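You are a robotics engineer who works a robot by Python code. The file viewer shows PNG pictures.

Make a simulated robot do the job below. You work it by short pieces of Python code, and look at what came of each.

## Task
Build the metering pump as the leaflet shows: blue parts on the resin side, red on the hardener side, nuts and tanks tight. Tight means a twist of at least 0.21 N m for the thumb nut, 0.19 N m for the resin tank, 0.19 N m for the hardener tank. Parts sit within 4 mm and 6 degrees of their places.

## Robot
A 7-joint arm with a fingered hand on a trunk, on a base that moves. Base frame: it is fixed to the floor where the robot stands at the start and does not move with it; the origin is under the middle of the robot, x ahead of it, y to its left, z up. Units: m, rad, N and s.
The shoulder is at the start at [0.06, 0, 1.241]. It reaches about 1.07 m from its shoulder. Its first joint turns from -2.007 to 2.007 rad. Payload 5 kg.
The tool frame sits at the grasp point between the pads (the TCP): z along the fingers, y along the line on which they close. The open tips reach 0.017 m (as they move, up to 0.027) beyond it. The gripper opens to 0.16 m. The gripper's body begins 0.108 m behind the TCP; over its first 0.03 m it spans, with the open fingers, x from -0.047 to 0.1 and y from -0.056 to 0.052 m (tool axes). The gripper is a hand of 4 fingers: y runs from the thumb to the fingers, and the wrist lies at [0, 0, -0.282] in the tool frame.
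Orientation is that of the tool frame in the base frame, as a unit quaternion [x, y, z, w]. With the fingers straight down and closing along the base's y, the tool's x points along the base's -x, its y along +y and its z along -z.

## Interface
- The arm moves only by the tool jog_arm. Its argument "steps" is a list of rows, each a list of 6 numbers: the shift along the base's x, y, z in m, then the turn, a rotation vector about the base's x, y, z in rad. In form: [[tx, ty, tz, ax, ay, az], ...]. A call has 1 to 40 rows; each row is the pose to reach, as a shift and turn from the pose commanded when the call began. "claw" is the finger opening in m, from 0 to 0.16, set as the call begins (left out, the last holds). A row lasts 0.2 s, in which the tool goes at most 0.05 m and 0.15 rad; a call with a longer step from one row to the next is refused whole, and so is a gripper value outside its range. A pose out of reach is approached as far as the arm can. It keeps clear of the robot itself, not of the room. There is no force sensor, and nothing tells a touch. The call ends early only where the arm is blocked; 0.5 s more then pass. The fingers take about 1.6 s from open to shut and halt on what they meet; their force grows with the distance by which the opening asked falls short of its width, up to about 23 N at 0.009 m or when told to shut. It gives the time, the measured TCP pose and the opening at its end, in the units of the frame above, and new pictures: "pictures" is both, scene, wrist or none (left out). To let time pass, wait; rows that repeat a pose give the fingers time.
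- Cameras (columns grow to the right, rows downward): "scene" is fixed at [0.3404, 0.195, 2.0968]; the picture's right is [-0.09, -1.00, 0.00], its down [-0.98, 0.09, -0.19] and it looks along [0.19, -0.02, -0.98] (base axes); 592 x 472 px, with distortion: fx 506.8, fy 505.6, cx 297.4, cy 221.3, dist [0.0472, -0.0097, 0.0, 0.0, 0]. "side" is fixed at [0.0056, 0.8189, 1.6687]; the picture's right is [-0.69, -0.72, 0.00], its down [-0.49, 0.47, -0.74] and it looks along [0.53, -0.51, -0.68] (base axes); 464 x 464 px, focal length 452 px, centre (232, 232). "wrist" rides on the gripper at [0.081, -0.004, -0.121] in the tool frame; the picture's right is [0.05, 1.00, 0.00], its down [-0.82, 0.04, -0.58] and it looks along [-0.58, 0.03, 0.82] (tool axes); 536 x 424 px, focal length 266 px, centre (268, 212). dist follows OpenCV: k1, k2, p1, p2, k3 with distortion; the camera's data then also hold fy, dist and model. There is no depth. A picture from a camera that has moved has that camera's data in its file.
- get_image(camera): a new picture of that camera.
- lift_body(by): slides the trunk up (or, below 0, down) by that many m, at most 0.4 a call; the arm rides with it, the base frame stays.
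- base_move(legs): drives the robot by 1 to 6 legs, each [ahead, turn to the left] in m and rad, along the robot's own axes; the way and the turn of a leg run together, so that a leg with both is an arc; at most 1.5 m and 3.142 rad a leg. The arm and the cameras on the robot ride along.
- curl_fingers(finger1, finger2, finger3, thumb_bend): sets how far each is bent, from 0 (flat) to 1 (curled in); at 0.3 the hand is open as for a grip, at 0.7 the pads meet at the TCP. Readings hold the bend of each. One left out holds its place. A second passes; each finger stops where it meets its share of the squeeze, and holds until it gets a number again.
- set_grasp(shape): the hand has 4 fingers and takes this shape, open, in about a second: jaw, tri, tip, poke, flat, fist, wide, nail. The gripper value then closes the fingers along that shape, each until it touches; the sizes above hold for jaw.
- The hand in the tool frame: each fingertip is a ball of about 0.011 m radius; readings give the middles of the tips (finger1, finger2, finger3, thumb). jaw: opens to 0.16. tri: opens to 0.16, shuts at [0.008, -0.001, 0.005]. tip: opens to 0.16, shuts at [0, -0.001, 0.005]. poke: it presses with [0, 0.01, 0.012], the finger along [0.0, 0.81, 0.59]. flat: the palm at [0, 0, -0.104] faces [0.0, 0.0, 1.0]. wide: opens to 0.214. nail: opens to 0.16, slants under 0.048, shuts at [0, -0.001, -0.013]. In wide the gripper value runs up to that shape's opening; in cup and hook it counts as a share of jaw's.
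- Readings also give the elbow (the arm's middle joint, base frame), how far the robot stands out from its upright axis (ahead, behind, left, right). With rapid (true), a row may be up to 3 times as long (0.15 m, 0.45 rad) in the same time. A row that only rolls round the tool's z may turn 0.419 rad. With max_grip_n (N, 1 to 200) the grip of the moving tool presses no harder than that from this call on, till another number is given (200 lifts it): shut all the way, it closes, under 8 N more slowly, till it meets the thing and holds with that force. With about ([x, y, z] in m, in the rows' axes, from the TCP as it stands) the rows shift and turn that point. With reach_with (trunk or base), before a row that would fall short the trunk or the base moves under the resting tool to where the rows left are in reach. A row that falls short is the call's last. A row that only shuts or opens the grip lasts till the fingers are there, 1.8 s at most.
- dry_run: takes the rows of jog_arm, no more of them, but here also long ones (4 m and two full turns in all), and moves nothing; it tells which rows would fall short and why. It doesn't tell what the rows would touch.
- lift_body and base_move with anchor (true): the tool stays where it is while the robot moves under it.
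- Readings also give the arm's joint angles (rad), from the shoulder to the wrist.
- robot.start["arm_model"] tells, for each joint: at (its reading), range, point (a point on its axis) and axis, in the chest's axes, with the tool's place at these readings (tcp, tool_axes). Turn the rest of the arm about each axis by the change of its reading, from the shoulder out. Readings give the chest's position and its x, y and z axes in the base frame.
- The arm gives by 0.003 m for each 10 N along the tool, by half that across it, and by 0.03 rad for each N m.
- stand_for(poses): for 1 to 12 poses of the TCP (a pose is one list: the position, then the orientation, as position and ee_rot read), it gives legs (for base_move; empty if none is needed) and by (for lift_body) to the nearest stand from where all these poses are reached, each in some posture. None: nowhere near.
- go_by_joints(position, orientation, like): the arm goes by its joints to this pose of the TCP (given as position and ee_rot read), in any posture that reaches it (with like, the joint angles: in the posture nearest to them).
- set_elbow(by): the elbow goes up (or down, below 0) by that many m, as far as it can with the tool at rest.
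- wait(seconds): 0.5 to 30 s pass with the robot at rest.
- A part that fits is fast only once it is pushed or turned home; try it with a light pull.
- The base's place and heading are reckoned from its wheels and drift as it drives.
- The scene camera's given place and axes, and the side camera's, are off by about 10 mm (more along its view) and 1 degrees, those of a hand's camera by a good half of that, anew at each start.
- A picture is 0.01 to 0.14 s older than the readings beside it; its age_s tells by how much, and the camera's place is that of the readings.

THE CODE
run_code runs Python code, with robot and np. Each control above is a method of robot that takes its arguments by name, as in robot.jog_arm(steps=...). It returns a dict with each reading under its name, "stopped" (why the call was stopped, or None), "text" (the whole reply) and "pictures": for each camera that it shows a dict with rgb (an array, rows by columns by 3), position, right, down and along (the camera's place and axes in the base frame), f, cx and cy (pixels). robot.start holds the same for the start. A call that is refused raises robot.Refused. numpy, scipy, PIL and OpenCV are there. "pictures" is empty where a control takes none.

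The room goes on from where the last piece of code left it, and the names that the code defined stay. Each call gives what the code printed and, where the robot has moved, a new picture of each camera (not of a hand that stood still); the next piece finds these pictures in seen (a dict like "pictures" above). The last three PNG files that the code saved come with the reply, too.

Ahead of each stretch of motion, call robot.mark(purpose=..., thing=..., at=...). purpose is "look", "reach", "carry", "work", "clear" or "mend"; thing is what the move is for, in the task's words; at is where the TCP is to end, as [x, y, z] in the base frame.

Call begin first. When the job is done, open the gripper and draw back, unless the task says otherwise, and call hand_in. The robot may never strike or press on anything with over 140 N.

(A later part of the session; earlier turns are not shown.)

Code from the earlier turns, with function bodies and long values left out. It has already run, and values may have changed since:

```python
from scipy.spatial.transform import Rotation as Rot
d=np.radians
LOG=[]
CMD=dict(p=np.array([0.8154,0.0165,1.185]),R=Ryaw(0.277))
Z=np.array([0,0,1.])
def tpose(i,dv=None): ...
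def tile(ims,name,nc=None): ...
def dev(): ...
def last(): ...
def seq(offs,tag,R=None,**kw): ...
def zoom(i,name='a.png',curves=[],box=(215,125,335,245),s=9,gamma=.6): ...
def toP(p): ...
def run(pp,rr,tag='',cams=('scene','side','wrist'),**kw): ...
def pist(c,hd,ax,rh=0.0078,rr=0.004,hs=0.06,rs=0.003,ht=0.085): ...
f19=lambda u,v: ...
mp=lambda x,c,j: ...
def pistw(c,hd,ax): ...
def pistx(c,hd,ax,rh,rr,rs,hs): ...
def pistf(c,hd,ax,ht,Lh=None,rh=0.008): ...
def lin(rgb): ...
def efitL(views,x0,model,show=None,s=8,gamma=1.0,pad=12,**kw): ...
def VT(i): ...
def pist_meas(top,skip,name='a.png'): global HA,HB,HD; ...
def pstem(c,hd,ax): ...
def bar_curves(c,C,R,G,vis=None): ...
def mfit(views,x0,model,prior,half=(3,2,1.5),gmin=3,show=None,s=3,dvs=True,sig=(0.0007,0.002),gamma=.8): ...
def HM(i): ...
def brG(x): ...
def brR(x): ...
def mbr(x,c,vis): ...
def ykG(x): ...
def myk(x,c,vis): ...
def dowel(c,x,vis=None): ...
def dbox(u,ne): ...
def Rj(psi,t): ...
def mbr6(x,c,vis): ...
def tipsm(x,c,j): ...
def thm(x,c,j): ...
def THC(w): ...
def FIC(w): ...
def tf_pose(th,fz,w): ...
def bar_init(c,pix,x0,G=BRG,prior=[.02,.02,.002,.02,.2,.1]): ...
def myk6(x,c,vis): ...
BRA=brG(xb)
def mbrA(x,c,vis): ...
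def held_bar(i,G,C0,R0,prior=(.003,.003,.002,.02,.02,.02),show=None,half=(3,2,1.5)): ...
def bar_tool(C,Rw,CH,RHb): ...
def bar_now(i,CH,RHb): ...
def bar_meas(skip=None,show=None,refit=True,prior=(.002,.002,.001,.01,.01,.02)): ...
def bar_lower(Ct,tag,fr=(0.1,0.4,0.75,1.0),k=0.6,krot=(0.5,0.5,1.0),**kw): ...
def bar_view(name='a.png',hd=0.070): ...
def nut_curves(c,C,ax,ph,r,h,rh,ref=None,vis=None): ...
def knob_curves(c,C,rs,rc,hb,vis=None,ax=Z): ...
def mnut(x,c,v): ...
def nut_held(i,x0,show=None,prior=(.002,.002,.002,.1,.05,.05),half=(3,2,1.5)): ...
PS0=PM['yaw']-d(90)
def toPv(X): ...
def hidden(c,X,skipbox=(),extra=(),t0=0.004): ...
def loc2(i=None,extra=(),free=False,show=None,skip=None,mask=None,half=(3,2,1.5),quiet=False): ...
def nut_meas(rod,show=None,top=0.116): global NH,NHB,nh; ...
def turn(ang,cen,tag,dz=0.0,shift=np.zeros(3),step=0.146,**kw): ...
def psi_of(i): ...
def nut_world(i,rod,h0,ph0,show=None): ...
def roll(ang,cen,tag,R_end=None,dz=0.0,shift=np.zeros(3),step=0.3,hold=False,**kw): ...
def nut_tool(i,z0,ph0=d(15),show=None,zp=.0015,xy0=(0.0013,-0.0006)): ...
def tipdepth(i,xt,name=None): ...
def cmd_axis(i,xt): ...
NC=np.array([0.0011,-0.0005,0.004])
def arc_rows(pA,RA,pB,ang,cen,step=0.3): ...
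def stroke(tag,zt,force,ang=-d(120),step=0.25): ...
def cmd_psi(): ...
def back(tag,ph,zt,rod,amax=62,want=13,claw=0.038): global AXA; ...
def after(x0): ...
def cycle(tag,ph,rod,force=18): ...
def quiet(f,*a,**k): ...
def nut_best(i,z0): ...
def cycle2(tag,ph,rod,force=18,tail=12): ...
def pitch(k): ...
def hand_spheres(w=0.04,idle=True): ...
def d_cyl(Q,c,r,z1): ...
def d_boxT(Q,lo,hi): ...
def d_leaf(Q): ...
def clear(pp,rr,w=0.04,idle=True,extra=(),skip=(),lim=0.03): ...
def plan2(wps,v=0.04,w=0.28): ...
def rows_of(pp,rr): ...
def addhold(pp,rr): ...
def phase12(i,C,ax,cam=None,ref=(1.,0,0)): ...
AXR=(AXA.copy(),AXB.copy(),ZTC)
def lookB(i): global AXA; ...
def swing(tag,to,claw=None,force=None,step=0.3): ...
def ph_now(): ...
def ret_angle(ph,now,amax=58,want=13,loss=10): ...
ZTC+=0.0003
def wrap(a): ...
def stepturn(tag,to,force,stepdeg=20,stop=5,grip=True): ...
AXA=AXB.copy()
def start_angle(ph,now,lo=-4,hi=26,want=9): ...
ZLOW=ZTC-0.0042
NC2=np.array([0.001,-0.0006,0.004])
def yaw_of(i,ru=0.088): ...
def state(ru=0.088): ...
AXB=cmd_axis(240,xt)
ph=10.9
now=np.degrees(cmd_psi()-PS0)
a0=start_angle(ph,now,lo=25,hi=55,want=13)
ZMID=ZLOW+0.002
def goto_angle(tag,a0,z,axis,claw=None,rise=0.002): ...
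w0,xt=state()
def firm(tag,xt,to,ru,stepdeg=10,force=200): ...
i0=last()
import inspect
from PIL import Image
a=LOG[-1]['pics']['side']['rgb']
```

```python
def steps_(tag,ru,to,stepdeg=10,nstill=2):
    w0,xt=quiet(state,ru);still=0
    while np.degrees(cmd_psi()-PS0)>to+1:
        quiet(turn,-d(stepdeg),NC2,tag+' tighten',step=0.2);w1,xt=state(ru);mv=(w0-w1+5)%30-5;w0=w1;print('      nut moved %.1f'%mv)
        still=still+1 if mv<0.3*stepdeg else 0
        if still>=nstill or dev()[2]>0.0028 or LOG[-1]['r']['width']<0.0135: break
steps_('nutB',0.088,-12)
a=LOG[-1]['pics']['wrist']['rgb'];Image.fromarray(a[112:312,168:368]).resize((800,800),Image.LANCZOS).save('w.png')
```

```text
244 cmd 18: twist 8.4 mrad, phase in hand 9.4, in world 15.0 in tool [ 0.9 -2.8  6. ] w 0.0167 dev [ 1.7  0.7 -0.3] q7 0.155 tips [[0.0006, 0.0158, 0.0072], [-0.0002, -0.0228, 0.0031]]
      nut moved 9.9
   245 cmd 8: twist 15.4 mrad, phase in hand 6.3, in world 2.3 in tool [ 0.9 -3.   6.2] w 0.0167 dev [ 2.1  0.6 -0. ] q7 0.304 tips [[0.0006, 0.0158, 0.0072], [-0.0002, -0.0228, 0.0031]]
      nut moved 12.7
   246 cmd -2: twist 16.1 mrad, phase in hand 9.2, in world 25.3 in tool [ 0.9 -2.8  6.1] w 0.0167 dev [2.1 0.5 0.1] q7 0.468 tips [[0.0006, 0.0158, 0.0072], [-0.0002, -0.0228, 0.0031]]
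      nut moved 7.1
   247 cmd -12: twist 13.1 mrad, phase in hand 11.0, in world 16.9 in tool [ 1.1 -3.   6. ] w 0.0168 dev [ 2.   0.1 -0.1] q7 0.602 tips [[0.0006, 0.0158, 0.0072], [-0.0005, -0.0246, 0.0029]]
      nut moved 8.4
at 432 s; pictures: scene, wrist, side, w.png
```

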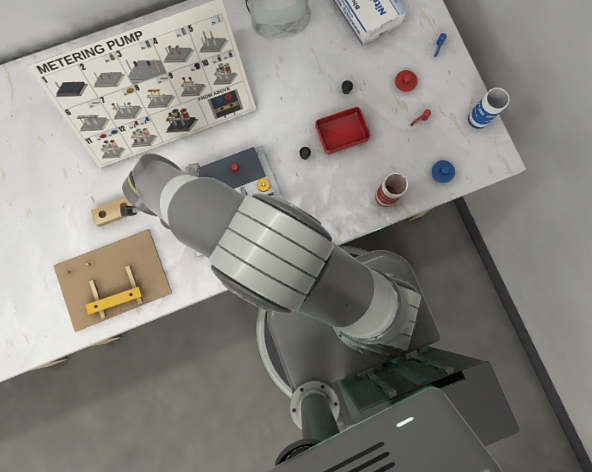

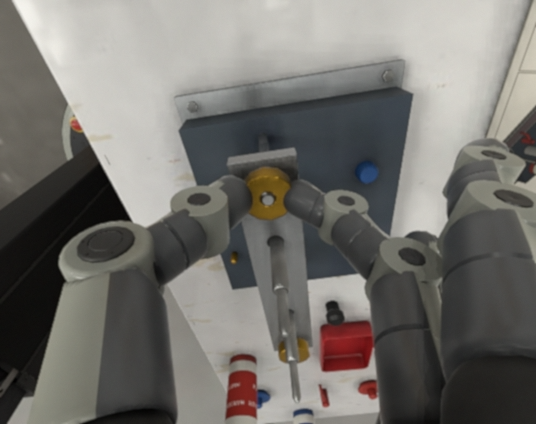

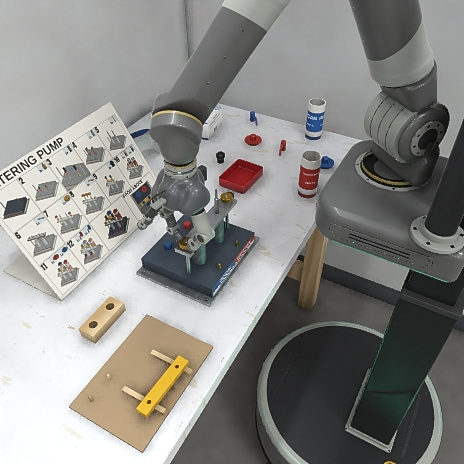

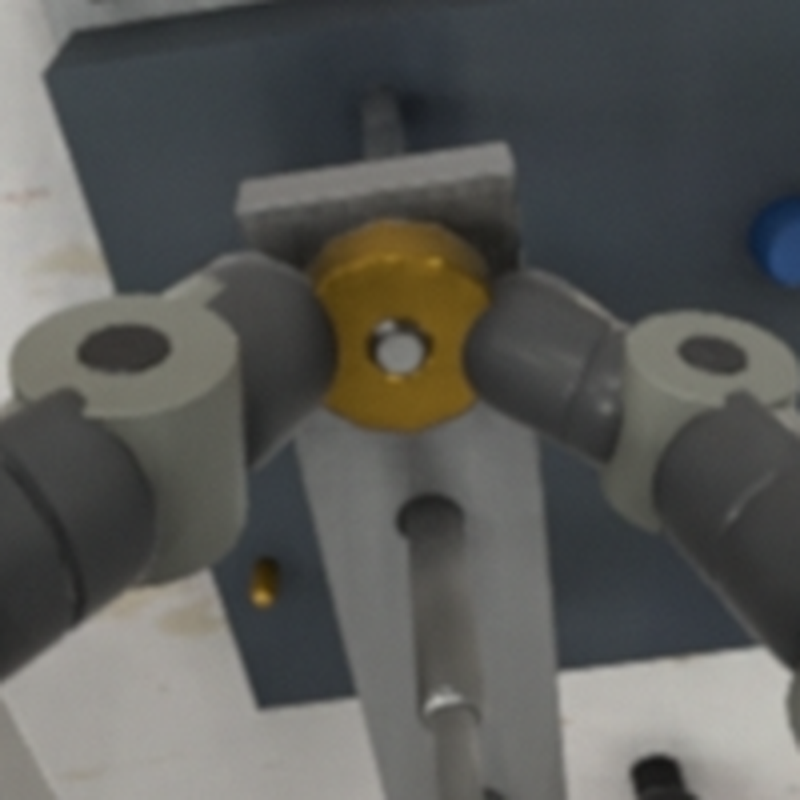

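```python
steps_('nutB',0.088,-48,stepdeg=12)
a=LOG[-1]['pics']['wrist']['rgb'];Image.fromarray(a[112:312,168:368]).resize((800,800),Image.LANCZOS).save('w.png')
```

```text
248 cmd -24: twist 11.3 mrad, phase in hand 13.3, in world 7.1 in tool [ 0.9 -2.8  6. ] w 0.0168 dev [ 2.  -0.2 -0.3] q7 0.787 tips [[0.0006, 0.0158, 0.0072], [-0.0005, -0.0246, 0.0029]]
      nut moved 10.3
   249 cmd -36: twist 14.9 mrad, phase in hand 12.0, in world 23.9 in tool [ 0.6 -2.9  6.4] w 0.0171 dev [ 2.1 -0.5 -0.1] q7 0.969 tips [[0.0006, 0.0158, 0.0072], [-0.0005, -0.0246, 0.0029]]
      nut moved 13.2
   250 cmd -48: twist 0.4 mrad, phase in hand 15.3, in world 14.4 in tool [0.6 0.1 6.2] w 0.0167 dev [-0.9 -6.3 -0.8] q7 1.155 tips [[-0.0001, 0.0136, 0.0059], [0.0003, -0.0231, 0.0016]]
      nut moved 9.5
at 434 s; pictures: scene, wrist, side, w.png
```

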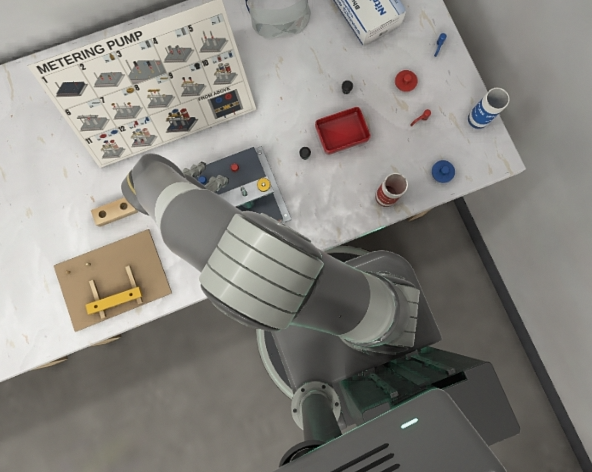

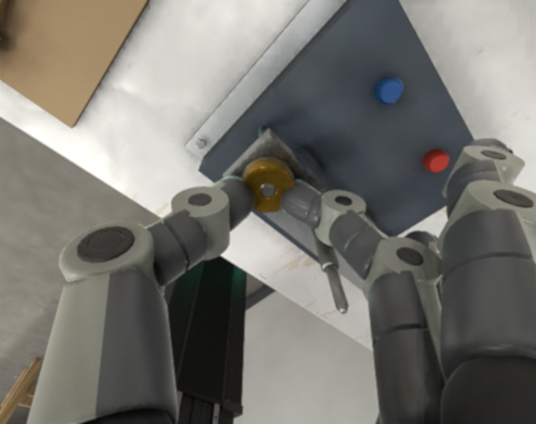

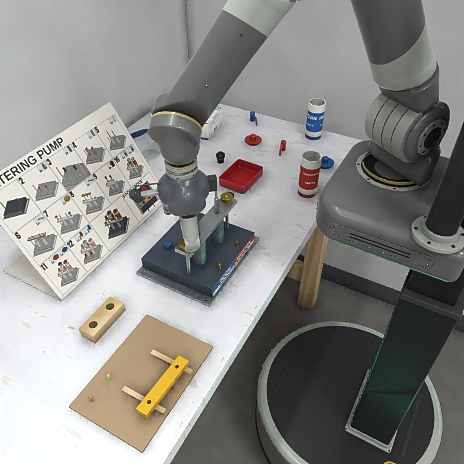

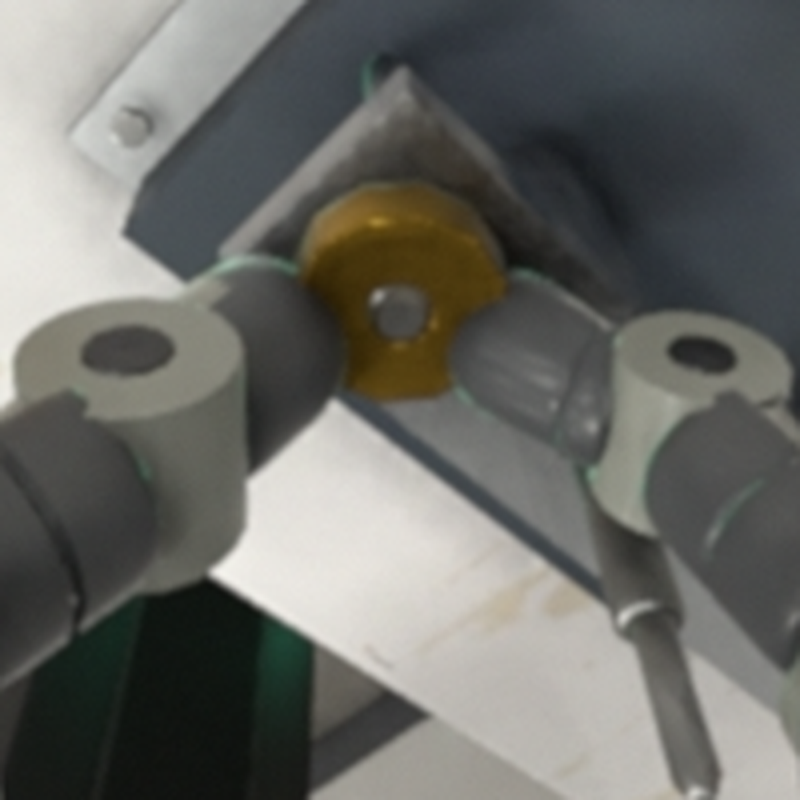

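```python
def cps(i):
    v=LOG[i]['cR'].apply([0,1,0]);return np.arctan2(v[1],v[0])-np.pi/2
for i in range(196,251):
    e=LOG[i]
    if 'cR' not in e: print(i,e['tag']);continue
    try: tw=1000*(quiet(yaw_of,i,0.088)-cps(i))
    except Exception as ex: tw=np.nan
    print(i,'%-20s'%e['tag'],'cmd %.0f'%np.degrees(cps(i)-PS0),'read tw %.1f'%(1000*(psi_of(i)-cps(i))),'cam tw %.1f'%tw,'w',e['r']['width'],'dev',(1000*(e['pos']-e['cp'])).round(1),'h %.4f'%toP(e['pos'])[2])
```

```text
196 nutB 4 grip          cmd 58 read tw 0.7 cam tw 0.7 w 0.0253 dev [-0.4  0.4 -0.2] h 0.1093
197 nutB 4               cmd -62 read tw 5.5 cam tw 5.5 w 0.0247 dev [-0.4 -0.8 -0.9] h 0.1086
198 nutB 5 back          cmd 58 read tw 0.2 cam tw 0.2 w 0.0365 dev [0.3 0.3 0.8] h 0.1103
199 nutB 5 grip          cmd 58 read tw 0.2 cam tw 0.2 w 0.0242 dev [0.4 0.6 1.4] h 0.1109
200 nutB 5               cmd -62 read tw 3.2 cam tw 3.2 w 0.0242 dev [ 0.5  1.3 -0.4] h 0.1091
201 nutB 6 back          cmd 58 read tw 8.5 cam tw 8.5 w 0.0374 dev [-0.9 -1.7 -1.8] h 0.1077
202 nutB 6 grip          cmd 58 read tw 0.9 cam tw 0.9 w 0.0259 dev [ 1.1 -0.6 -1.1] h 0.1084
203 nutB 6               cmd -62 read tw -1.9 cam tw -1.9 w 0.0253 dev [-0.9  0.4 -0.2] h 0.1093
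204 nutB 7 back          cmd 58 read tw 0.2 cam tw 0.2 w 0.0368 dev [ 0.9 -0.4  0.3] h 0.1098
205 nutB 7 grip          cmd 58 read tw -0.5 cam tw -0.5 w 0.025 dev [ 0.4 -0.8  0.4] h 0.1099
206 nutB 7               cmd -62 read tw -2.7 cam tw -2.7 w 0.0249 dev [-0.9 -0.3 -1. ] h 0.1085
207 nutB 8 back          cmd 49 read tw 1.7 cam tw 1.7 w 0.0372 dev [-0.2 -1.1 -1. ] h 0.1085
208 nutB 8 grip          cmd 49 read tw 1.4 cam tw 1.4 w 0.0253 dev [-0.6 -1.  -1. ] h 0.1085
209 nutB 8               cmd -62 read tw -6.1 cam tw -6.1 w 0.0248 dev [-1.2 -0.  -1.7] h 0.1078
210 nutB 9 back          cmd 58 read tw 1.1 cam tw 1.1 w 0.0379 dev [ 0.2 -1.9  0.2] h 0.1097
211 nutB 9 grip          cmd 58 read tw -3.4 cam tw -3.4 w 0.0252 dev [-0.  -2.  -0.2] h 0.1093
212 nutB 9               cmd -62 read tw -2.7 cam tw -2.7 w 0.0248 dev [ 0.4  1.  -0.9] h 0.1086
213 nutB 10 back         cmd 58 read tw 8.8 cam tw 8.8 w 0.0373 dev [ 0.5  0.7 -1.2] h 0.1083
214 nutB 10 grip         cmd 58 read tw 2.4 cam tw 2.4 w 0.0254 dev [ 0.5 -1.5 -0.3] h 0.1092
215 nutB 10              cmd -50 read tw -4.8 cam tw -4.8 w 0.0242 dev [-1.   0.4 -1.6] h 0.1079
216 nutB tail            cmd -62 read tw -1.1 cam tw -1.1 w 0.0242 dev [-1.   0.5 -1.9] h 0.1076
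217 nutB 11 back         cmd 58 read tw 8.3 cam tw 8.3 w 0.038 dev [ 0.5 -1.2 -0.9] h 0.1086
218 nutB 11 grip         cmd 58 read tw 3.1 cam tw 3.1 w 0.0264 dev [-1.3 -1.7  0.2] h 0.1097
219 nutB 11              cmd -50 read tw -5.7 cam tw -5.7 w 0.0244 dev [ 0.6  0.1 -1.8] h 0.1077
220 nutB tail            cmd -62 read tw 3.4 cam tw 3.4 w 0.0244 dev [ 0.7  0.1 -1.8] h 0.1077
221 nutB 12 back         cmd 42 read tw 4.1 cam tw 4.1 w 0.039 dev [-0.7 -1.2 -1.2] h 0.1083
222 nutB 12 grip         cmd 42 read tw -1.5 cam tw -1.5 w 0.0242 dev [-0.9 -1.2 -1.4] h 0.1081
223 nutB 12              cmd -50 read tw -5.8 cam tw -5.8 w 0.0234 dev [ 1.8  0.9 -0.5] h 0.1090
224 nutB tail            cmd -62 read tw -0.5 cam tw -0.5 w 0.0234 dev [ 2.   0.8 -0.6] h 0.1089
225 nutB 13 back         cmd 58 read tw 3.9 cam tw 3.9 w 0.0388 dev [ 0.2  0.1 -1.8] h 0.1077
226 nutB 13 grip         cmd 58 read tw -3.9 cam tw -3.9 w 0.0249 dev [-0.6 -0.4 -2. ] h 0.1075
227 nutB 13 step         cmd 38 read tw 0.4 cam tw 0.4 w 0.0245 dev [-0.4 -0.8 -0.9] h 0.1086
228 nutB 13 step         cmd 18 read tw 3.2 cam tw 3.2 w 0.024 dev [-1.5 -1.1 -1.3] h 0.1082
229 nutB 13 step         cmd -2 read tw 0.7 cam tw 0.7 w 0.0237 dev [-0.3  0.5  0.6] h 0.1101
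230 nutB 13 step         cmd -22 read tw 2.6 cam tw 2.6 w 0.0223 dev [-1.   0.6  2.4] h 0.1119
231 nutB 13 step         cmd -42 read tw 4.2 cam tw 4.2 w 0.0188 dev [ 3.2 -0.1  5.6] h 0.1151
232 nutB open            cmd -42 read tw 2.3 cam tw 2.3 w 0.0277 dev [ 3.3 -0.6  3.4] h 0.1149
233 nutB low             cmd 20 read tw 3.3 cam tw 3.3 w 0.0396 dev [ 0.1 -1.9 -0.6] h 0.1047
234 nutB firm            cmd 20 read tw 3.3 cam tw 3.3 w 0.0242 dev [-2.  -2.1 -0.6] h 0.1047
235 nutB tighten         cmd 12 read tw 3.8 cam tw 3.8 w 0.0223 dev [-1.1 -0.5  0.5] h 0.1058
236 nutB tighten         cmd 4 read tw 5.8 cam tw 5.8 w 0.0223 dev [-1.2 -0.2  0.4] h 0.1057
237 nutB tighten         cmd -4 read tw 7.6 cam tw 7.6 w 0.0223 dev [-1.   0.   0.4] h 0.1057
238 nutB tighten         cmd -12 read tw 7.1 cam tw 7.1 w 0.0224 dev [-1.1  0.2  0.1] h 0.1054
239 nutB tighten         cmd -20 read tw -0.0 cam tw -0.0 w 0.0236 dev [-1.5  0.1  1.3] h 0.1066
240 nutB open            cmd -20 read tw 0.6 cam tw 0.6 w 0.04 dev [ 0.7  0.5 -0.3] h 0.1050
241 nutB back            cmd 38 read tw 4.1 cam tw 4.1 w 0.04 dev [-1.4  0.3 -0.9] h 0.1064
242 nutB firm            cmd 38 read tw 2.0 cam tw 2.0 w 0.0167 dev [2.  1.2 0.1] h 0.1074
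243 nutB tighten         cmd 28 read tw 12.1 cam tw 12.1 w 0.0167 dev [2.3 1.1 0.1] h 0.1074
244 nutB tighten         cmd 18 read tw 8.4 cam tw 8.4 w 0.0167 dev [2.6 1.1 0.2] h 0.1075
245 nutB tighten         cmd 8 read tw 15.4 cam tw 15.4 w 0.0167 dev [ 1.5  1.5 -0.4] h 0.1069
246 nutB tighten         cmd -2 read tw 16.1 cam tw 16.1 w 0.0167 dev [ 1.7  1.3 -0.4] h 0.1069
247 nutB tighten         cmd -12 read tw 13.1 cam tw 13.1 w 0.0168 dev [ 1.4  0.9 -0. ] h 0.1073
248 nutB tighten         cmd -24 read tw 11.3 cam tw 11.3 w 0.0168 dev [ 1.6  0.6 -0.3] h 0.1070
249 nutB tighten         cmd -36 read tw 14.9 cam tw 14.9 w 0.0171 dev [ 3.   0.4 -0.2] h 0.1071
250 nutB tighten         cmd -48 read tw 0.5 cam tw 0.5 w 0.0167 dev [-1.4 -7.4 -1.3] h 0.1060
at 434 s; pictures: none, as the robot has not moved
```

```python
ims=[]
for i in [241,242,243,244,245,246,247,248,249]:
    a=LOG[i]['pics']['wrist']['rgb'][155:230,232:307].astype(float)
    a=255*(np.clip(a/170,0,1))**0.8
    ims.append(np.array(Image.fromarray(a.astype(np.uint8)).resize((600,600),Image.BICUBIC)))
Image.fromarray(np.vstack([np.hstack(ims[k*3:k*3+3]) for k in range(3)])).resize((1500,1500),Image.LANCZOS).save('t.png')
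```

```text
at 434 s; pictures: t.png
```

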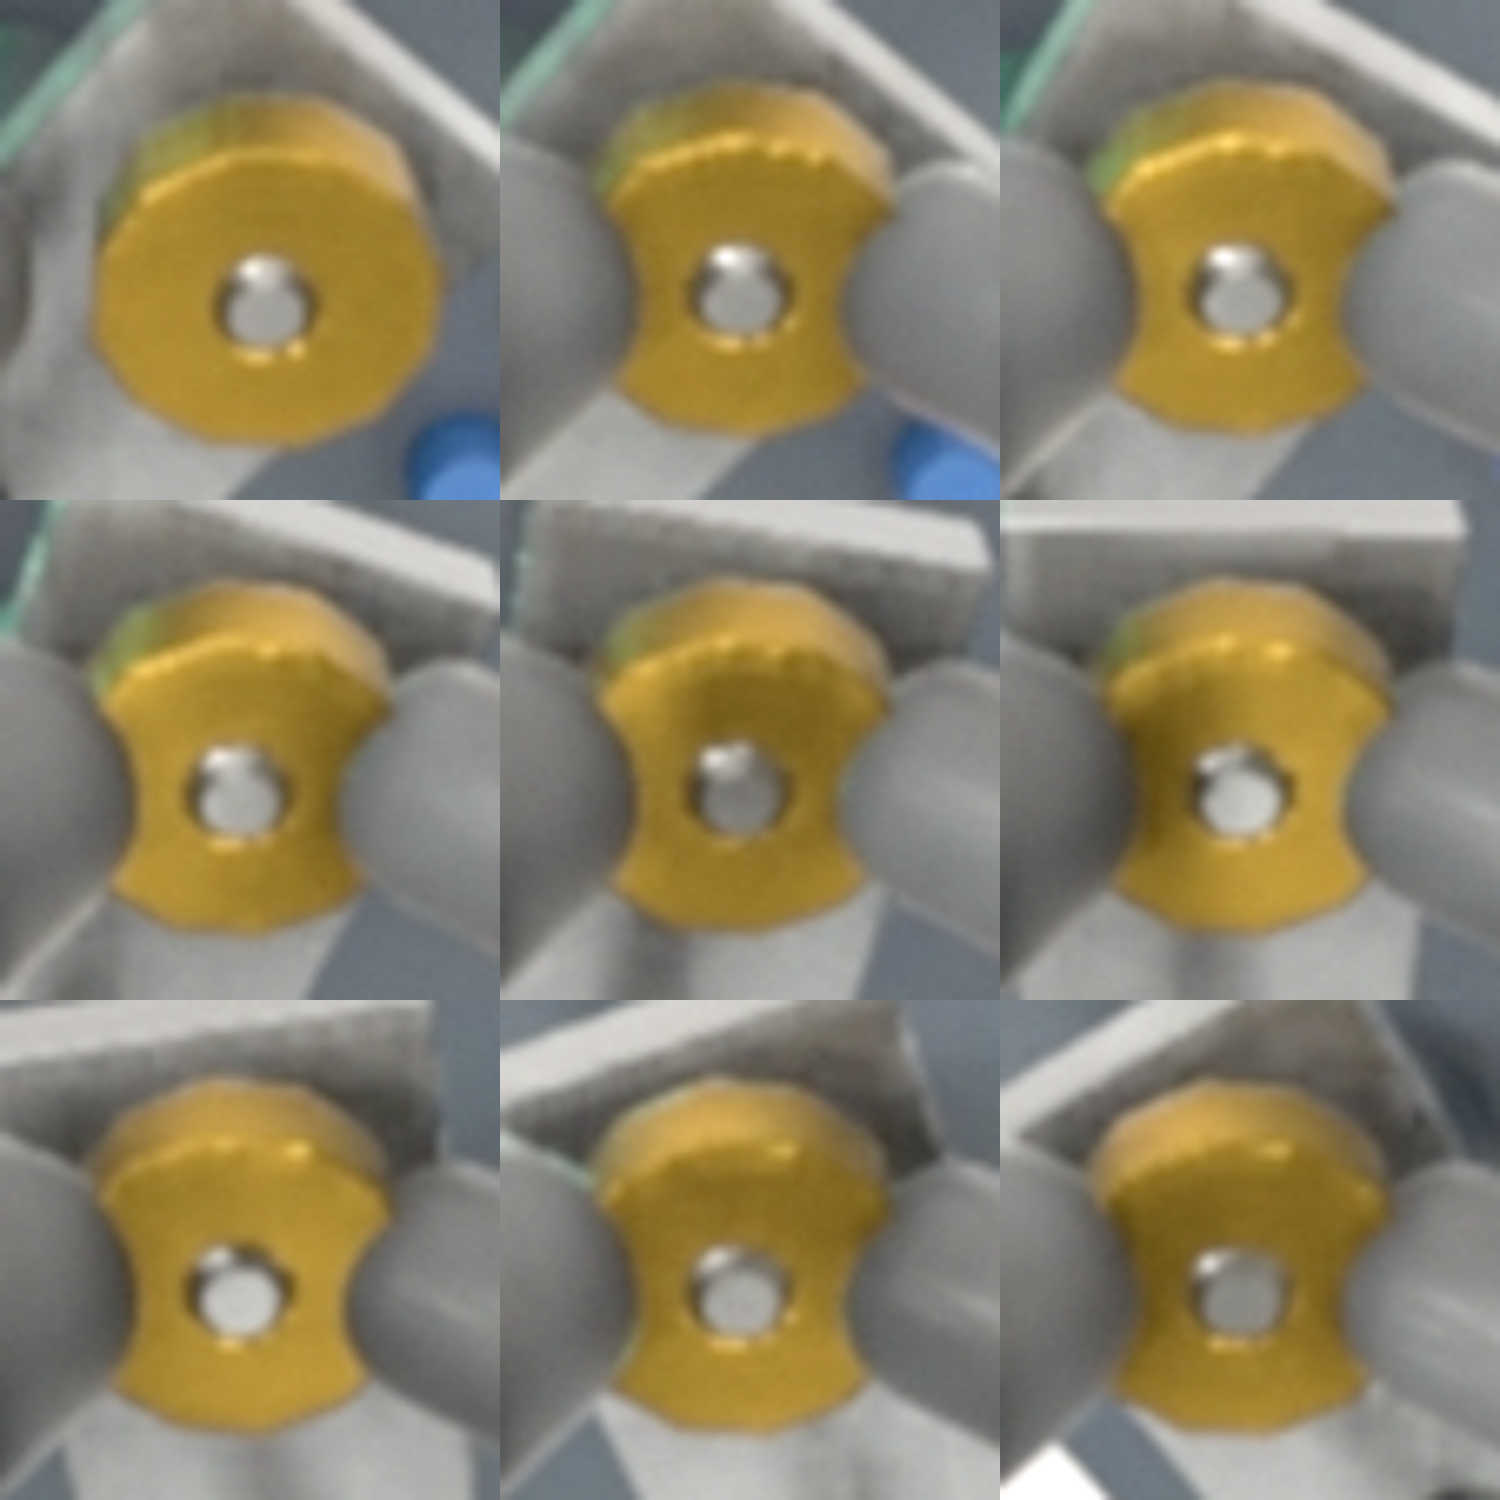

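```python
print(BRA)
robot.mark(purpose='work',thing='second thumb nut: tighten it',at=[float(x) for x in CMD['p']])
axB=CMD['p']+CMD['R'].apply(NC2);print(axB,AXA,AXB)
goto_angle('nutB back',18,ZMID,axB,claw=0.042)
i=last();print(LOG[i]['r']['width'],dev())
sh=[];print(loc2(i,extra=[((0,0.088),0.017,0.086,0.102)],free=True,show=sh))
wp,xt=state(0.088)
print(toP(tpose(i)[0]),toP(tpose(i)[0]+tpose(i)[1].apply(xt[:3])))
a=LOG[-1]['pics']['wrist']['rgb'];Image.fromarray(a).resize((1072,848),Image.LANCZOS).save('w.png')
```

```text
{'L': np.float64(0.20879902148840918), 'W': np.float64(0.03929304803403709), 'H': np.float64(0.008994256372657512), 'holes': [(np.float64(0.08771376360892344), np.float64(0.004789719287457294)), (np.float64(0.04186251028407778), np.float64(0.005983953281251359)), (np.float64(-0.04186251028407778), np.float64(0.005983953281251359)), (np.float64(-0.08771376360892344), np.float64(0.004789719287457294))]}
[0.576  0.4081 1.    ] [0.5756 0.4074 1.0022] [0.5754 0.4087 0.9982]
0.0441 [ 0.0006  0.0003 -0.0011]
loc2 251 dv [-0.2 -0.2  0.4 -0.2  0.6  1.4] bridge [-1.1  0.9 86.5  4.4] n 84 102
[-0.0011  0.0009  0.0865  0.0044]
   251 cmd 18: twist 5.7 mrad, phase in hand 11.6, in world 16.9 in tool [ 1.1 -1.3  6. ] w 0.0441 dev [ 0.6 -0.3 -0.6] q7 0.136 tips [[-0.0001, 0.0328, 0.0057], [0.0007, -0.0335, 0.0042]]
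[0.001  0.0869 0.1067] [-0.0004  0.0876  0.1007]
at 437 s; pictures: scene, wrist, side, w.png
```

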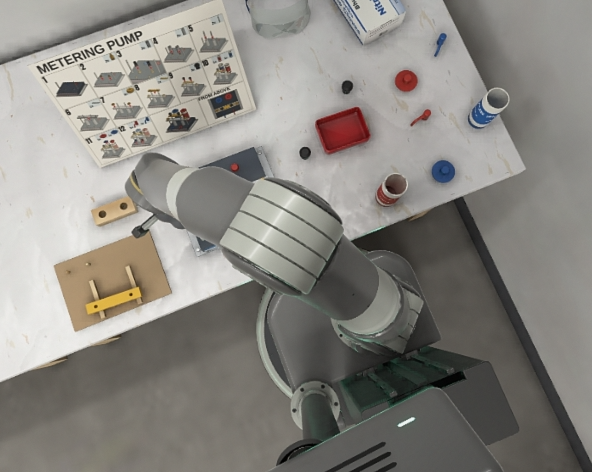

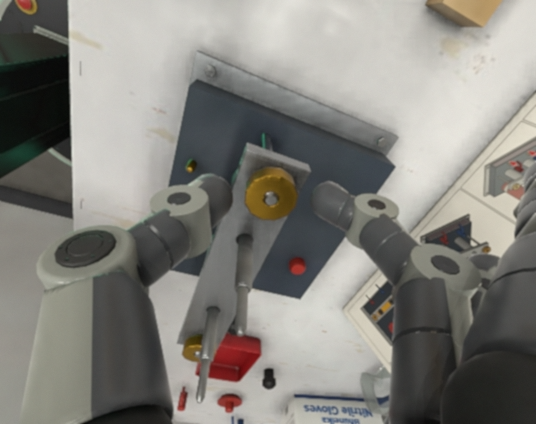

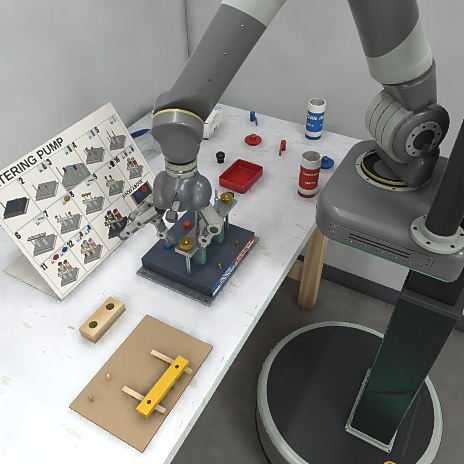

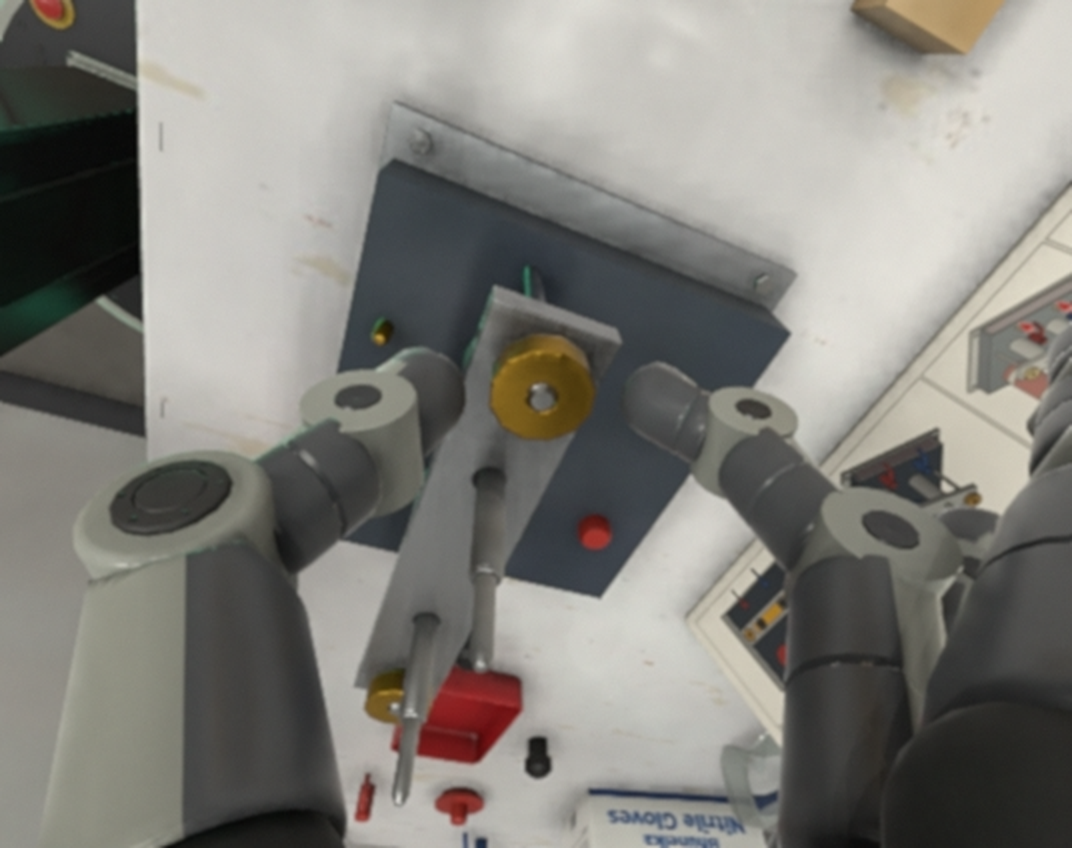

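```python
o=CMD['R'].apply([xt[0]-0.001,xt[1]+0.0006,0])*[1,1,0]+Z*0.0008
quiet(seq,[o],'nutB test grip',claw=0.0,max_grip_n=12);state(0.088)
steps_('nutB',0.088,-22)
print(loc2(last(),extra=[((0,0.088),0.017,0.086,0.102)],free=True))
def closeups(ids,name='t.png',box=(232,155,307,230)):
    ims=[]
    for i in ids:
        a=LOG[i]['pics']['wrist']['rgb'][box[1]:box[3],box[0]:box[2]].astype(float);a=255*(np.clip(a/170,0,1))**0.8
        ims.append(np.array(Image.fromarray(a.astype(np.uint8)).resize((480,480),Image.BICUBIC)))
    while len(ims)%3: ims.append(ims[0]*0)
    Image.fromarray(np.vstack([np.hstack(ims[k:k+3]) for k in range(0,len(ims),3)])).save(name)
closeups(range(251,len(LOG)))
```

```text
252 cmd 18: twist 1.4 mrad, phase in hand 9.9, in world 15.0 in tool [ 1.  -0.7  6.6] w 0.0309 dev [ 0.7 -0.1 -0.9] q7 0.14 tips [[0.0003, 0.0236, 0.0065], [0.0004, -0.0289, 0.0049]]
   253 cmd 8: twist 3.4 mrad, phase in hand 20.2, in world 15.5 in tool [ 1.  -1.2  5.5] w 0.0253 dev [ 1.1  0.5 -1.3] q7 0.297 tips [[-0.0001, 0.0211, 0.006], [0.0001, -0.0256, 0.0042]]
      nut moved -0.5
   254 cmd -2: twist 4.0 mrad, phase in hand 2.5, in world 17.8 in tool [ 0.9 -0.9  5.4] w 0.0252 dev [ 0.7  0.9 -1.5] q7 0.466 tips [[-0.0001, 0.0211, 0.006], [0.0001, -0.0256, 0.0042]]
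      nut moved -2.3
loc2 254 dv [-0.5 -0.1 -0.4  0.7  0.6  0. ] bridge [-0.9  0.9 86.3  1.8] n 66 104
[-0.0009  0.0009  0.0863  0.0018]
at 440 s; pictures: scene, wrist, side, t.png
```

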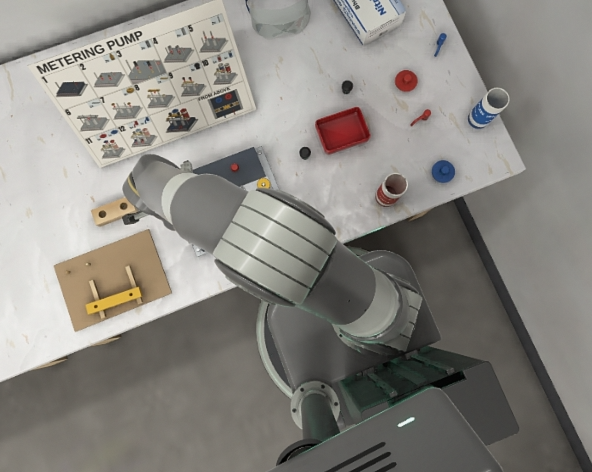

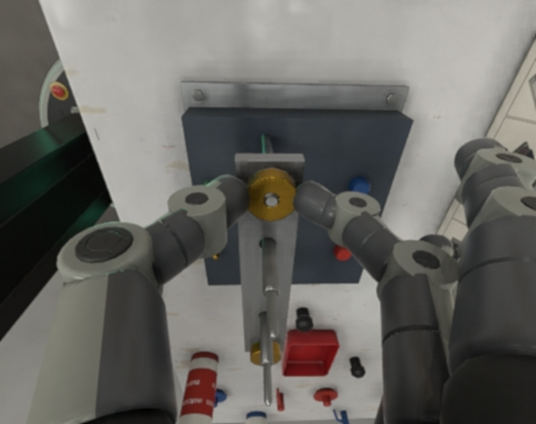

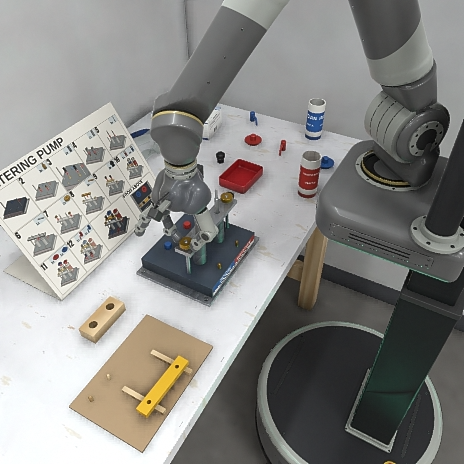

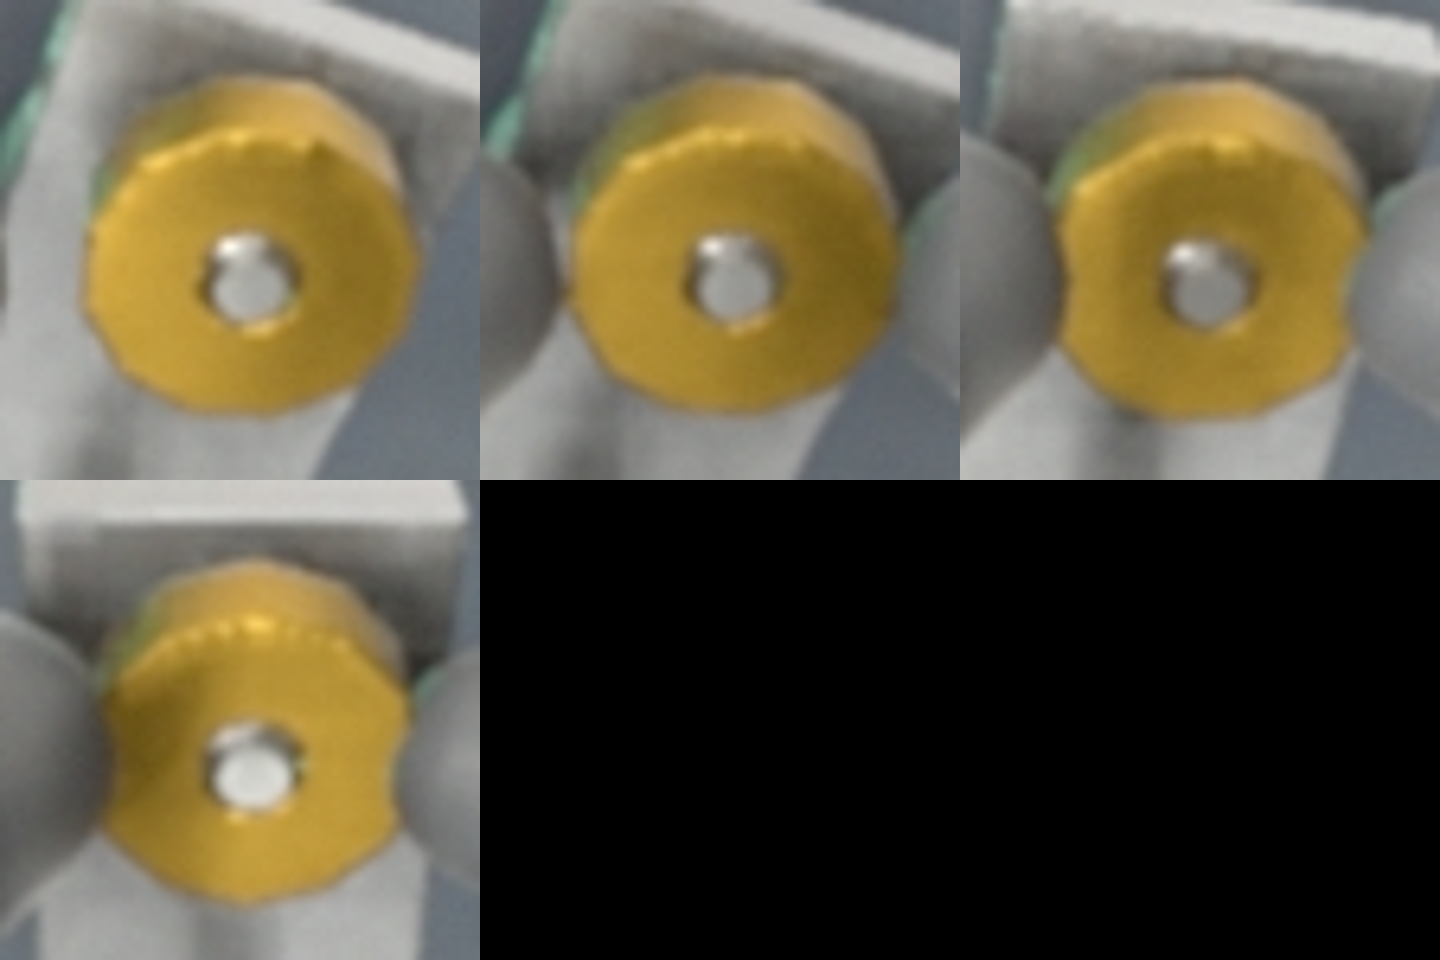

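```python
i0=len(LOG)
o=Z*-0.0008
quiet(seq,[o]*4,'nutB firm',claw=0.0,max_grip_n=200);state(0.088)
steps_('nutB',0.088,-32)
print(loc2(last(),extra=[((0,0.088),0.017,0.086,0.102)],free=True))
closeups(range(i0,len(LOG)))
```

```text
255 cmd -2: twist 5.1 mrad, phase in hand 4.6, in world 19.9 in tool [ 0.5 -1.1  6.2] w 0.025 dev [ 0.7  0.7 -0.9] q7 0.464 tips [[-0.0001, 0.0211, 0.006], [0.0004, -0.0248, 0.0029]]
   256 cmd -12: twist 4.6 mrad, phase in hand 11.5, in world 16.9 in tool [ 3.2 -1.   5.9] w 0.025 dev [ 1.1 -2.  -1.2] q7 0.621 tips [[-0.0001, 0.0211, 0.006], [0.0004, -0.0248, 0.0029]]
      nut moved 2.9
   257 cmd -22: twist 0.3 mrad, phase in hand 17.9, in world 13.0 in tool [ 2.6 -1.   6.6] w 0.025 dev [ 0.1 -4.3 -1.5] q7 0.773 tips [[-0.0001, 0.0211, 0.006], [0.0001, -0.0242, 0.004]]
      nut moved 3.8
   258 cmd -32: twist -0.8 mrad, phase in hand 13.9, in world 28.9 in tool [ 0.1 -0.3  5.6] w 0.0233 dev [-0.2 -4.3 -1. ] q7 0.934 tips [[-0.0003, 0.0175, 0.0047], [-0.0002, -0.0224, 0.0021]]
      nut moved 14.1
loc2 258 dv [ 0.4  0.7  0.1  0.8 -0.6 -0.4] bridge [-0.3  0.5 86.4  0.5] n 115 53
[-0.0003  0.0005  0.0864  0.0005]
at 443 s; pictures: scene, wrist, side, t.png
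```

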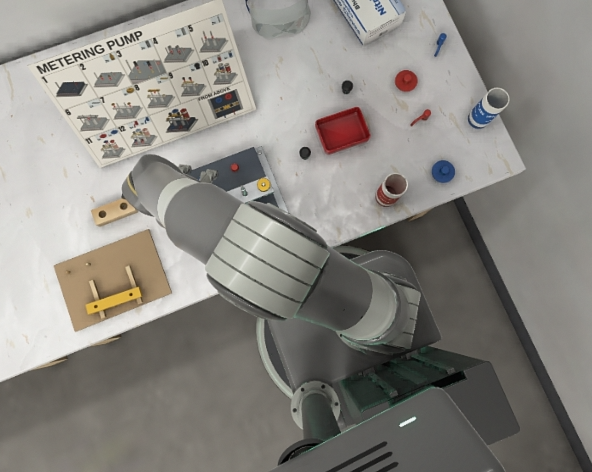

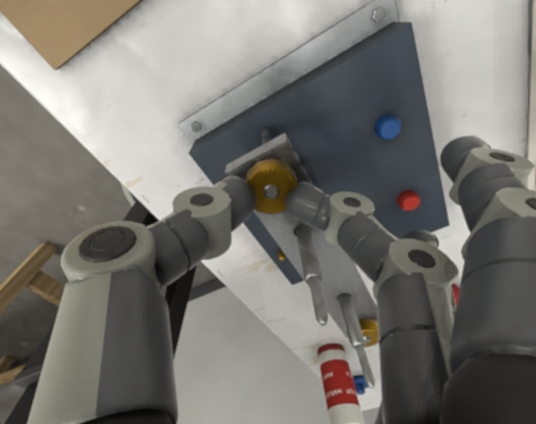

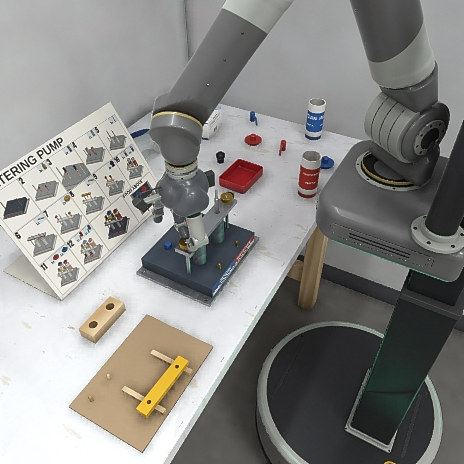

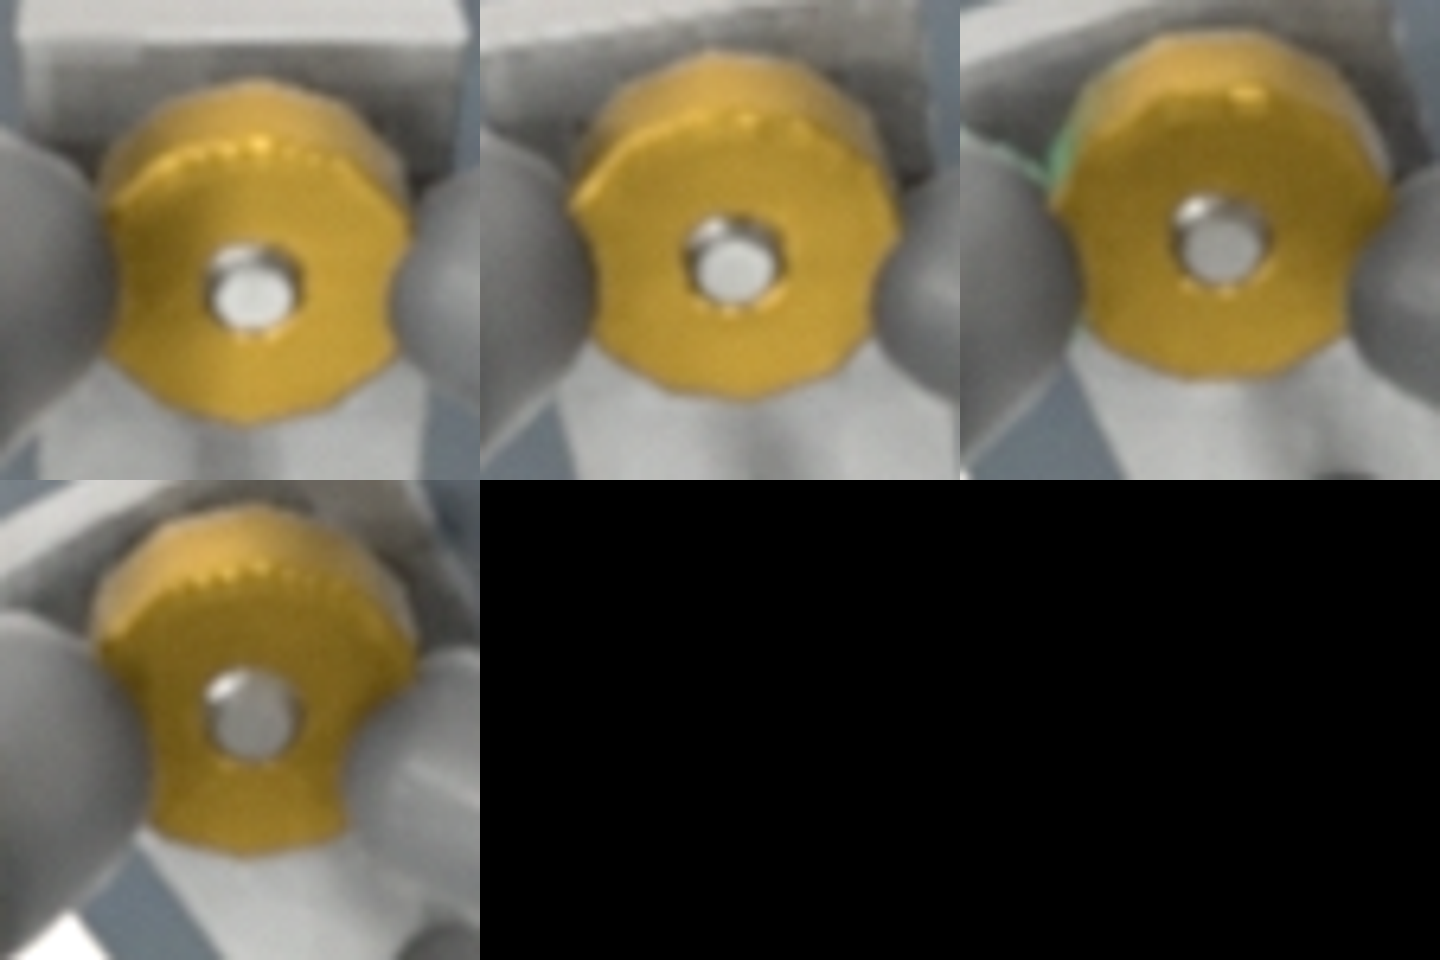

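```python
for i in list(range(227,259)):
    e=LOG[i];p,R=tpose(i,np.zeros(6));dp=e['cR'].inv().apply(p-e['cp']);dr=(e['cR'].inv()*R).as_rotvec()
    dr2=(e['cR'].inv()*Rot.from_quat(e['quat'])).as_rotvec()
    print(i,'%-16s'%e['tag'],'cmd %4.0f'%np.degrees(cps(i)-PS0),'dp tool',(1000*dp).round(1),'dr tool',(1000*dr).round(1),(1000*dr2).round(1),'w',e['r']['width'],'bend',e['r']['bend'])
```

```text
227 nutB 13 step     cmd   38 dp tool [-0.7 -0.8  0.8] dr tool [-1.6  0.8  0.8] [-1.6  1.8  1.3] w 0.0245 bend [0.27, 0.65, 0.27, 0.64]
228 nutB 13 step     cmd   18 dp tool [-0.4 -1.4  1.2] dr tool [-1.9  2.1 -1.5] [-3.8  2.3 -0.4] w 0.024 bend [0.27, 0.64, 0.27, 0.64]
229 nutB 13 step     cmd   -2 dp tool [ 0.4 -0.2 -0. ] dr tool [ 2.6  3.5 -1. ] [ 1.   3.5 -1. ] w 0.0237 bend [0.27, 0.64, 0.27, 0.64]
230 nutB 13 step     cmd  -22 dp tool [ 0.6  0.2 -2.4] dr tool [ 3.2  2.4 -1. ] [ 2.8  1.  -0. ] w 0.0223 bend [0.27, 0.65, 0.27, 0.64]
231 nutB 13 step     cmd  -42 dp tool [ 1.7  2.6 -6. ] dr tool [-1.2  6.2 -0.4] [-0.3  8.   1.1] w 0.0188 bend [0.26, 0.69, 0.26, 0.66]
232 nutB open        cmd  -42 dp tool [ 0.5  1.4 -2.2] dr tool [-0.2  5.  -0.2] [-0.3  8.   1.1] w 0.0277 bend [0.11, 0.65, 0.11, 0.64]
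233 nutB low         cmd   20 dp tool [-0.6 -0.9  0.7] dr tool [ 3.   2.5 -2.3] [ 2.7  2.6 -2.8] w 0.0396 bend [0.01, 0.6, 0.01, 0.6]
234 nutB firm        cmd   20 dp tool [-1.4 -2.5 -0.1] dr tool [ 3.2  2.8 -2.9] [ 2.7  2.6 -2.8] w 0.0242 bend [0.01, 0.63, 0.01, 0.66]
235 nutB tighten     cmd   12 dp tool [-0.3 -1.3 -1.2] dr tool [ 4.  4. -2.] [ 3.   4.9 -1.9] w 0.0223 bend [0.11, 0.66, 0.14, 0.65]
236 nutB tighten     cmd    4 dp tool [-0.4 -1.4 -0.6] dr tool [ 0.4 -0.2 -4.9] [ 0.5 -0.6 -3.9] w 0.0223 bend [0.25, 0.67, 0.19, 0.65]
237 nutB tighten     cmd   -4 dp tool [ 0.2 -1.6 -1.1] dr tool [ 4.6 -1.7 -5.6] [ 5.2 -1.9 -4.7] w 0.0223 bend [0.28, 0.67, 0.19, 0.65]
238 nutB tighten     cmd  -12 dp tool [ 0.5 -1.  -0.1] dr tool [ 6.  -2.7 -5.4] [ 5.3 -2.7 -5.2] w 0.0224 bend [0.28, 0.67, 0.19, 0.65]
239 nutB tighten     cmd  -20 dp tool [-0.1 -1.  -1.4] dr tool [ 0.9 -4.3 -0.3] [ 0.8 -4.8 -0.5] w 0.0236 bend [0.28, 0.66, 0.19, 0.65]
240 nutB open        cmd  -20 dp tool [0.6 0.5 0.3] dr tool [ 1.  -5.4 -2.6] [ 0.8 -4.8 -1.9] w 0.04 bend [0.04, 0.6, 0.01, 0.6]
241 nutB back        cmd   38 dp tool [0.8 0.1 1.4] dr tool [ 0.9  3.4 -4.8] [ 0.1  2.7 -5.7] w 0.04 bend [0.06, 0.6, 0.01, 0.6]
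242 nutB firm        cmd   38 dp tool [-0.8  1.6 -0.4] dr tool [-2.6  4.8 -2.8] [-3.1  5.7 -3.8] w 0.0167 bend [0.18, 0.67, 0.21, 0.64]
243 nutB tighten     cmd   28 dp tool [-0.7  2.3  0.1] dr tool [ -4.8   3.5 -12.5] [ -4.8   3.6 -12.6] w 0.0167 bend [0.19, 0.67, 0.27, 0.64]
244 nutB tighten     cmd   18 dp tool [-0.1  2.3  0.3] dr tool [-6.3  0.2 -8.8] [-8.  -0.1 -8.2] w 0.0167 bend [0.19, 0.67, 0.27, 0.64]
245 nutB tighten     cmd    8 dp tool [0.6 1.6 0.8] dr tool [ -0.6   1.2 -15.6] [ -0.1   1.2 -16.9] w 0.0167 bend [0.19, 0.67, 0.27, 0.64]
246 nutB tighten     cmd   -2 dp tool [0.6 1.8 0.3] dr tool [ -5.7   4.5 -16.9] [ -5.5   3.5 -17.1] w 0.0167 bend [0.19, 0.67, 0.27, 0.64]
247 nutB tighten     cmd  -12 dp tool [ 0.5  2.  -0.1] dr tool [ -5.1   6.  -13.9] [ -6.4   5.5 -15.3] w 0.0168 bend [0.19, 0.67, 0.27, 0.64]
248 nutB tighten     cmd  -24 dp tool [0.1 2.  0.6] dr tool [ -1.1   4.2 -11.7] [ -1.6   5.2 -12.5] w 0.0168 bend [0.19, 0.67, 0.27, 0.63]
249 nutB tighten     cmd  -36 dp tool [0.6 2.  0.3] dr tool [ -0.6   4.2 -13.7] [ -1.8   3.5 -12.9] w 0.0171 bend [0.19, 0.67, 0.27, 0.63]
250 nutB tighten     cmd  -48 dp tool [-7.1  1.9  1.4] dr tool [ 1.2 -4.4  1.3] [ 0.2 -3.6  0.7] w 0.0167 bend [0.19, 0.68, 0.27, 0.63]
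251 nutB back        cmd   18 dp tool [-0.1  0.6  1.1] dr tool [ 2.4  3.4 -4.8] [ 2.7  3.3 -4.9] w 0.0441 bend [0.02, 0.59, 0.01, 0.59]
252 nutB test grip   cmd   18 dp tool [0.3 0.5 1.1] dr tool [ 2.   2.7 -2.8] [ 1.8  1.5 -3.2] w 0.0309 bend [0.02, 0.63, 0.01, 0.62]
253 nutB tighten     cmd    8 dp tool [1.1 1.1 1.5] dr tool [ 1.6  6.8 -3.8] [-0.2  8.2 -1.9] w 0.0253 bend [0.09, 0.65, 0.09, 0.63]
254 nutB tighten     cmd   -2 dp tool [1.1 1.3 1.2] dr tool [ 0.6 -0.3 -5.5] [-0.7 -0.3 -5.6] w 0.0252 bend [0.22, 0.65, 0.2, 0.63]
255 nutB firm        cmd   -2 dp tool [1.1 1.2 0.6] dr tool [ 1.3 -1.5 -7. ] [ 0.9 -1.5 -6.8] w 0.025 bend [0.27, 0.65, 0.25, 0.63]
256 nutB tighten     cmd  -12 dp tool [-1.9  1.5  0.9] dr tool [ 2.  -2.9 -4.1] [ 2.5 -2.8 -3.9] w 0.025 bend [0.27, 0.65, 0.27, 0.63]
257 nutB tighten     cmd  -22 dp tool [-4.   0.9  1.4] dr tool [ 5.  -0.8 -0.7] [ 5.2 -0.1 -0.1] w 0.025 bend [0.27, 0.65, 0.27, 0.63]
258 nutB tighten     cmd  -32 dp tool [-4.6  0.9  1.2] dr tool [ 3.  -7.1  0.8] [ 2.6 -7.2 -0.1] w 0.0233 bend [0.27, 0.67, 0.27, 0.64]
at 443 s; pictures: none, as the robot has not moved
```

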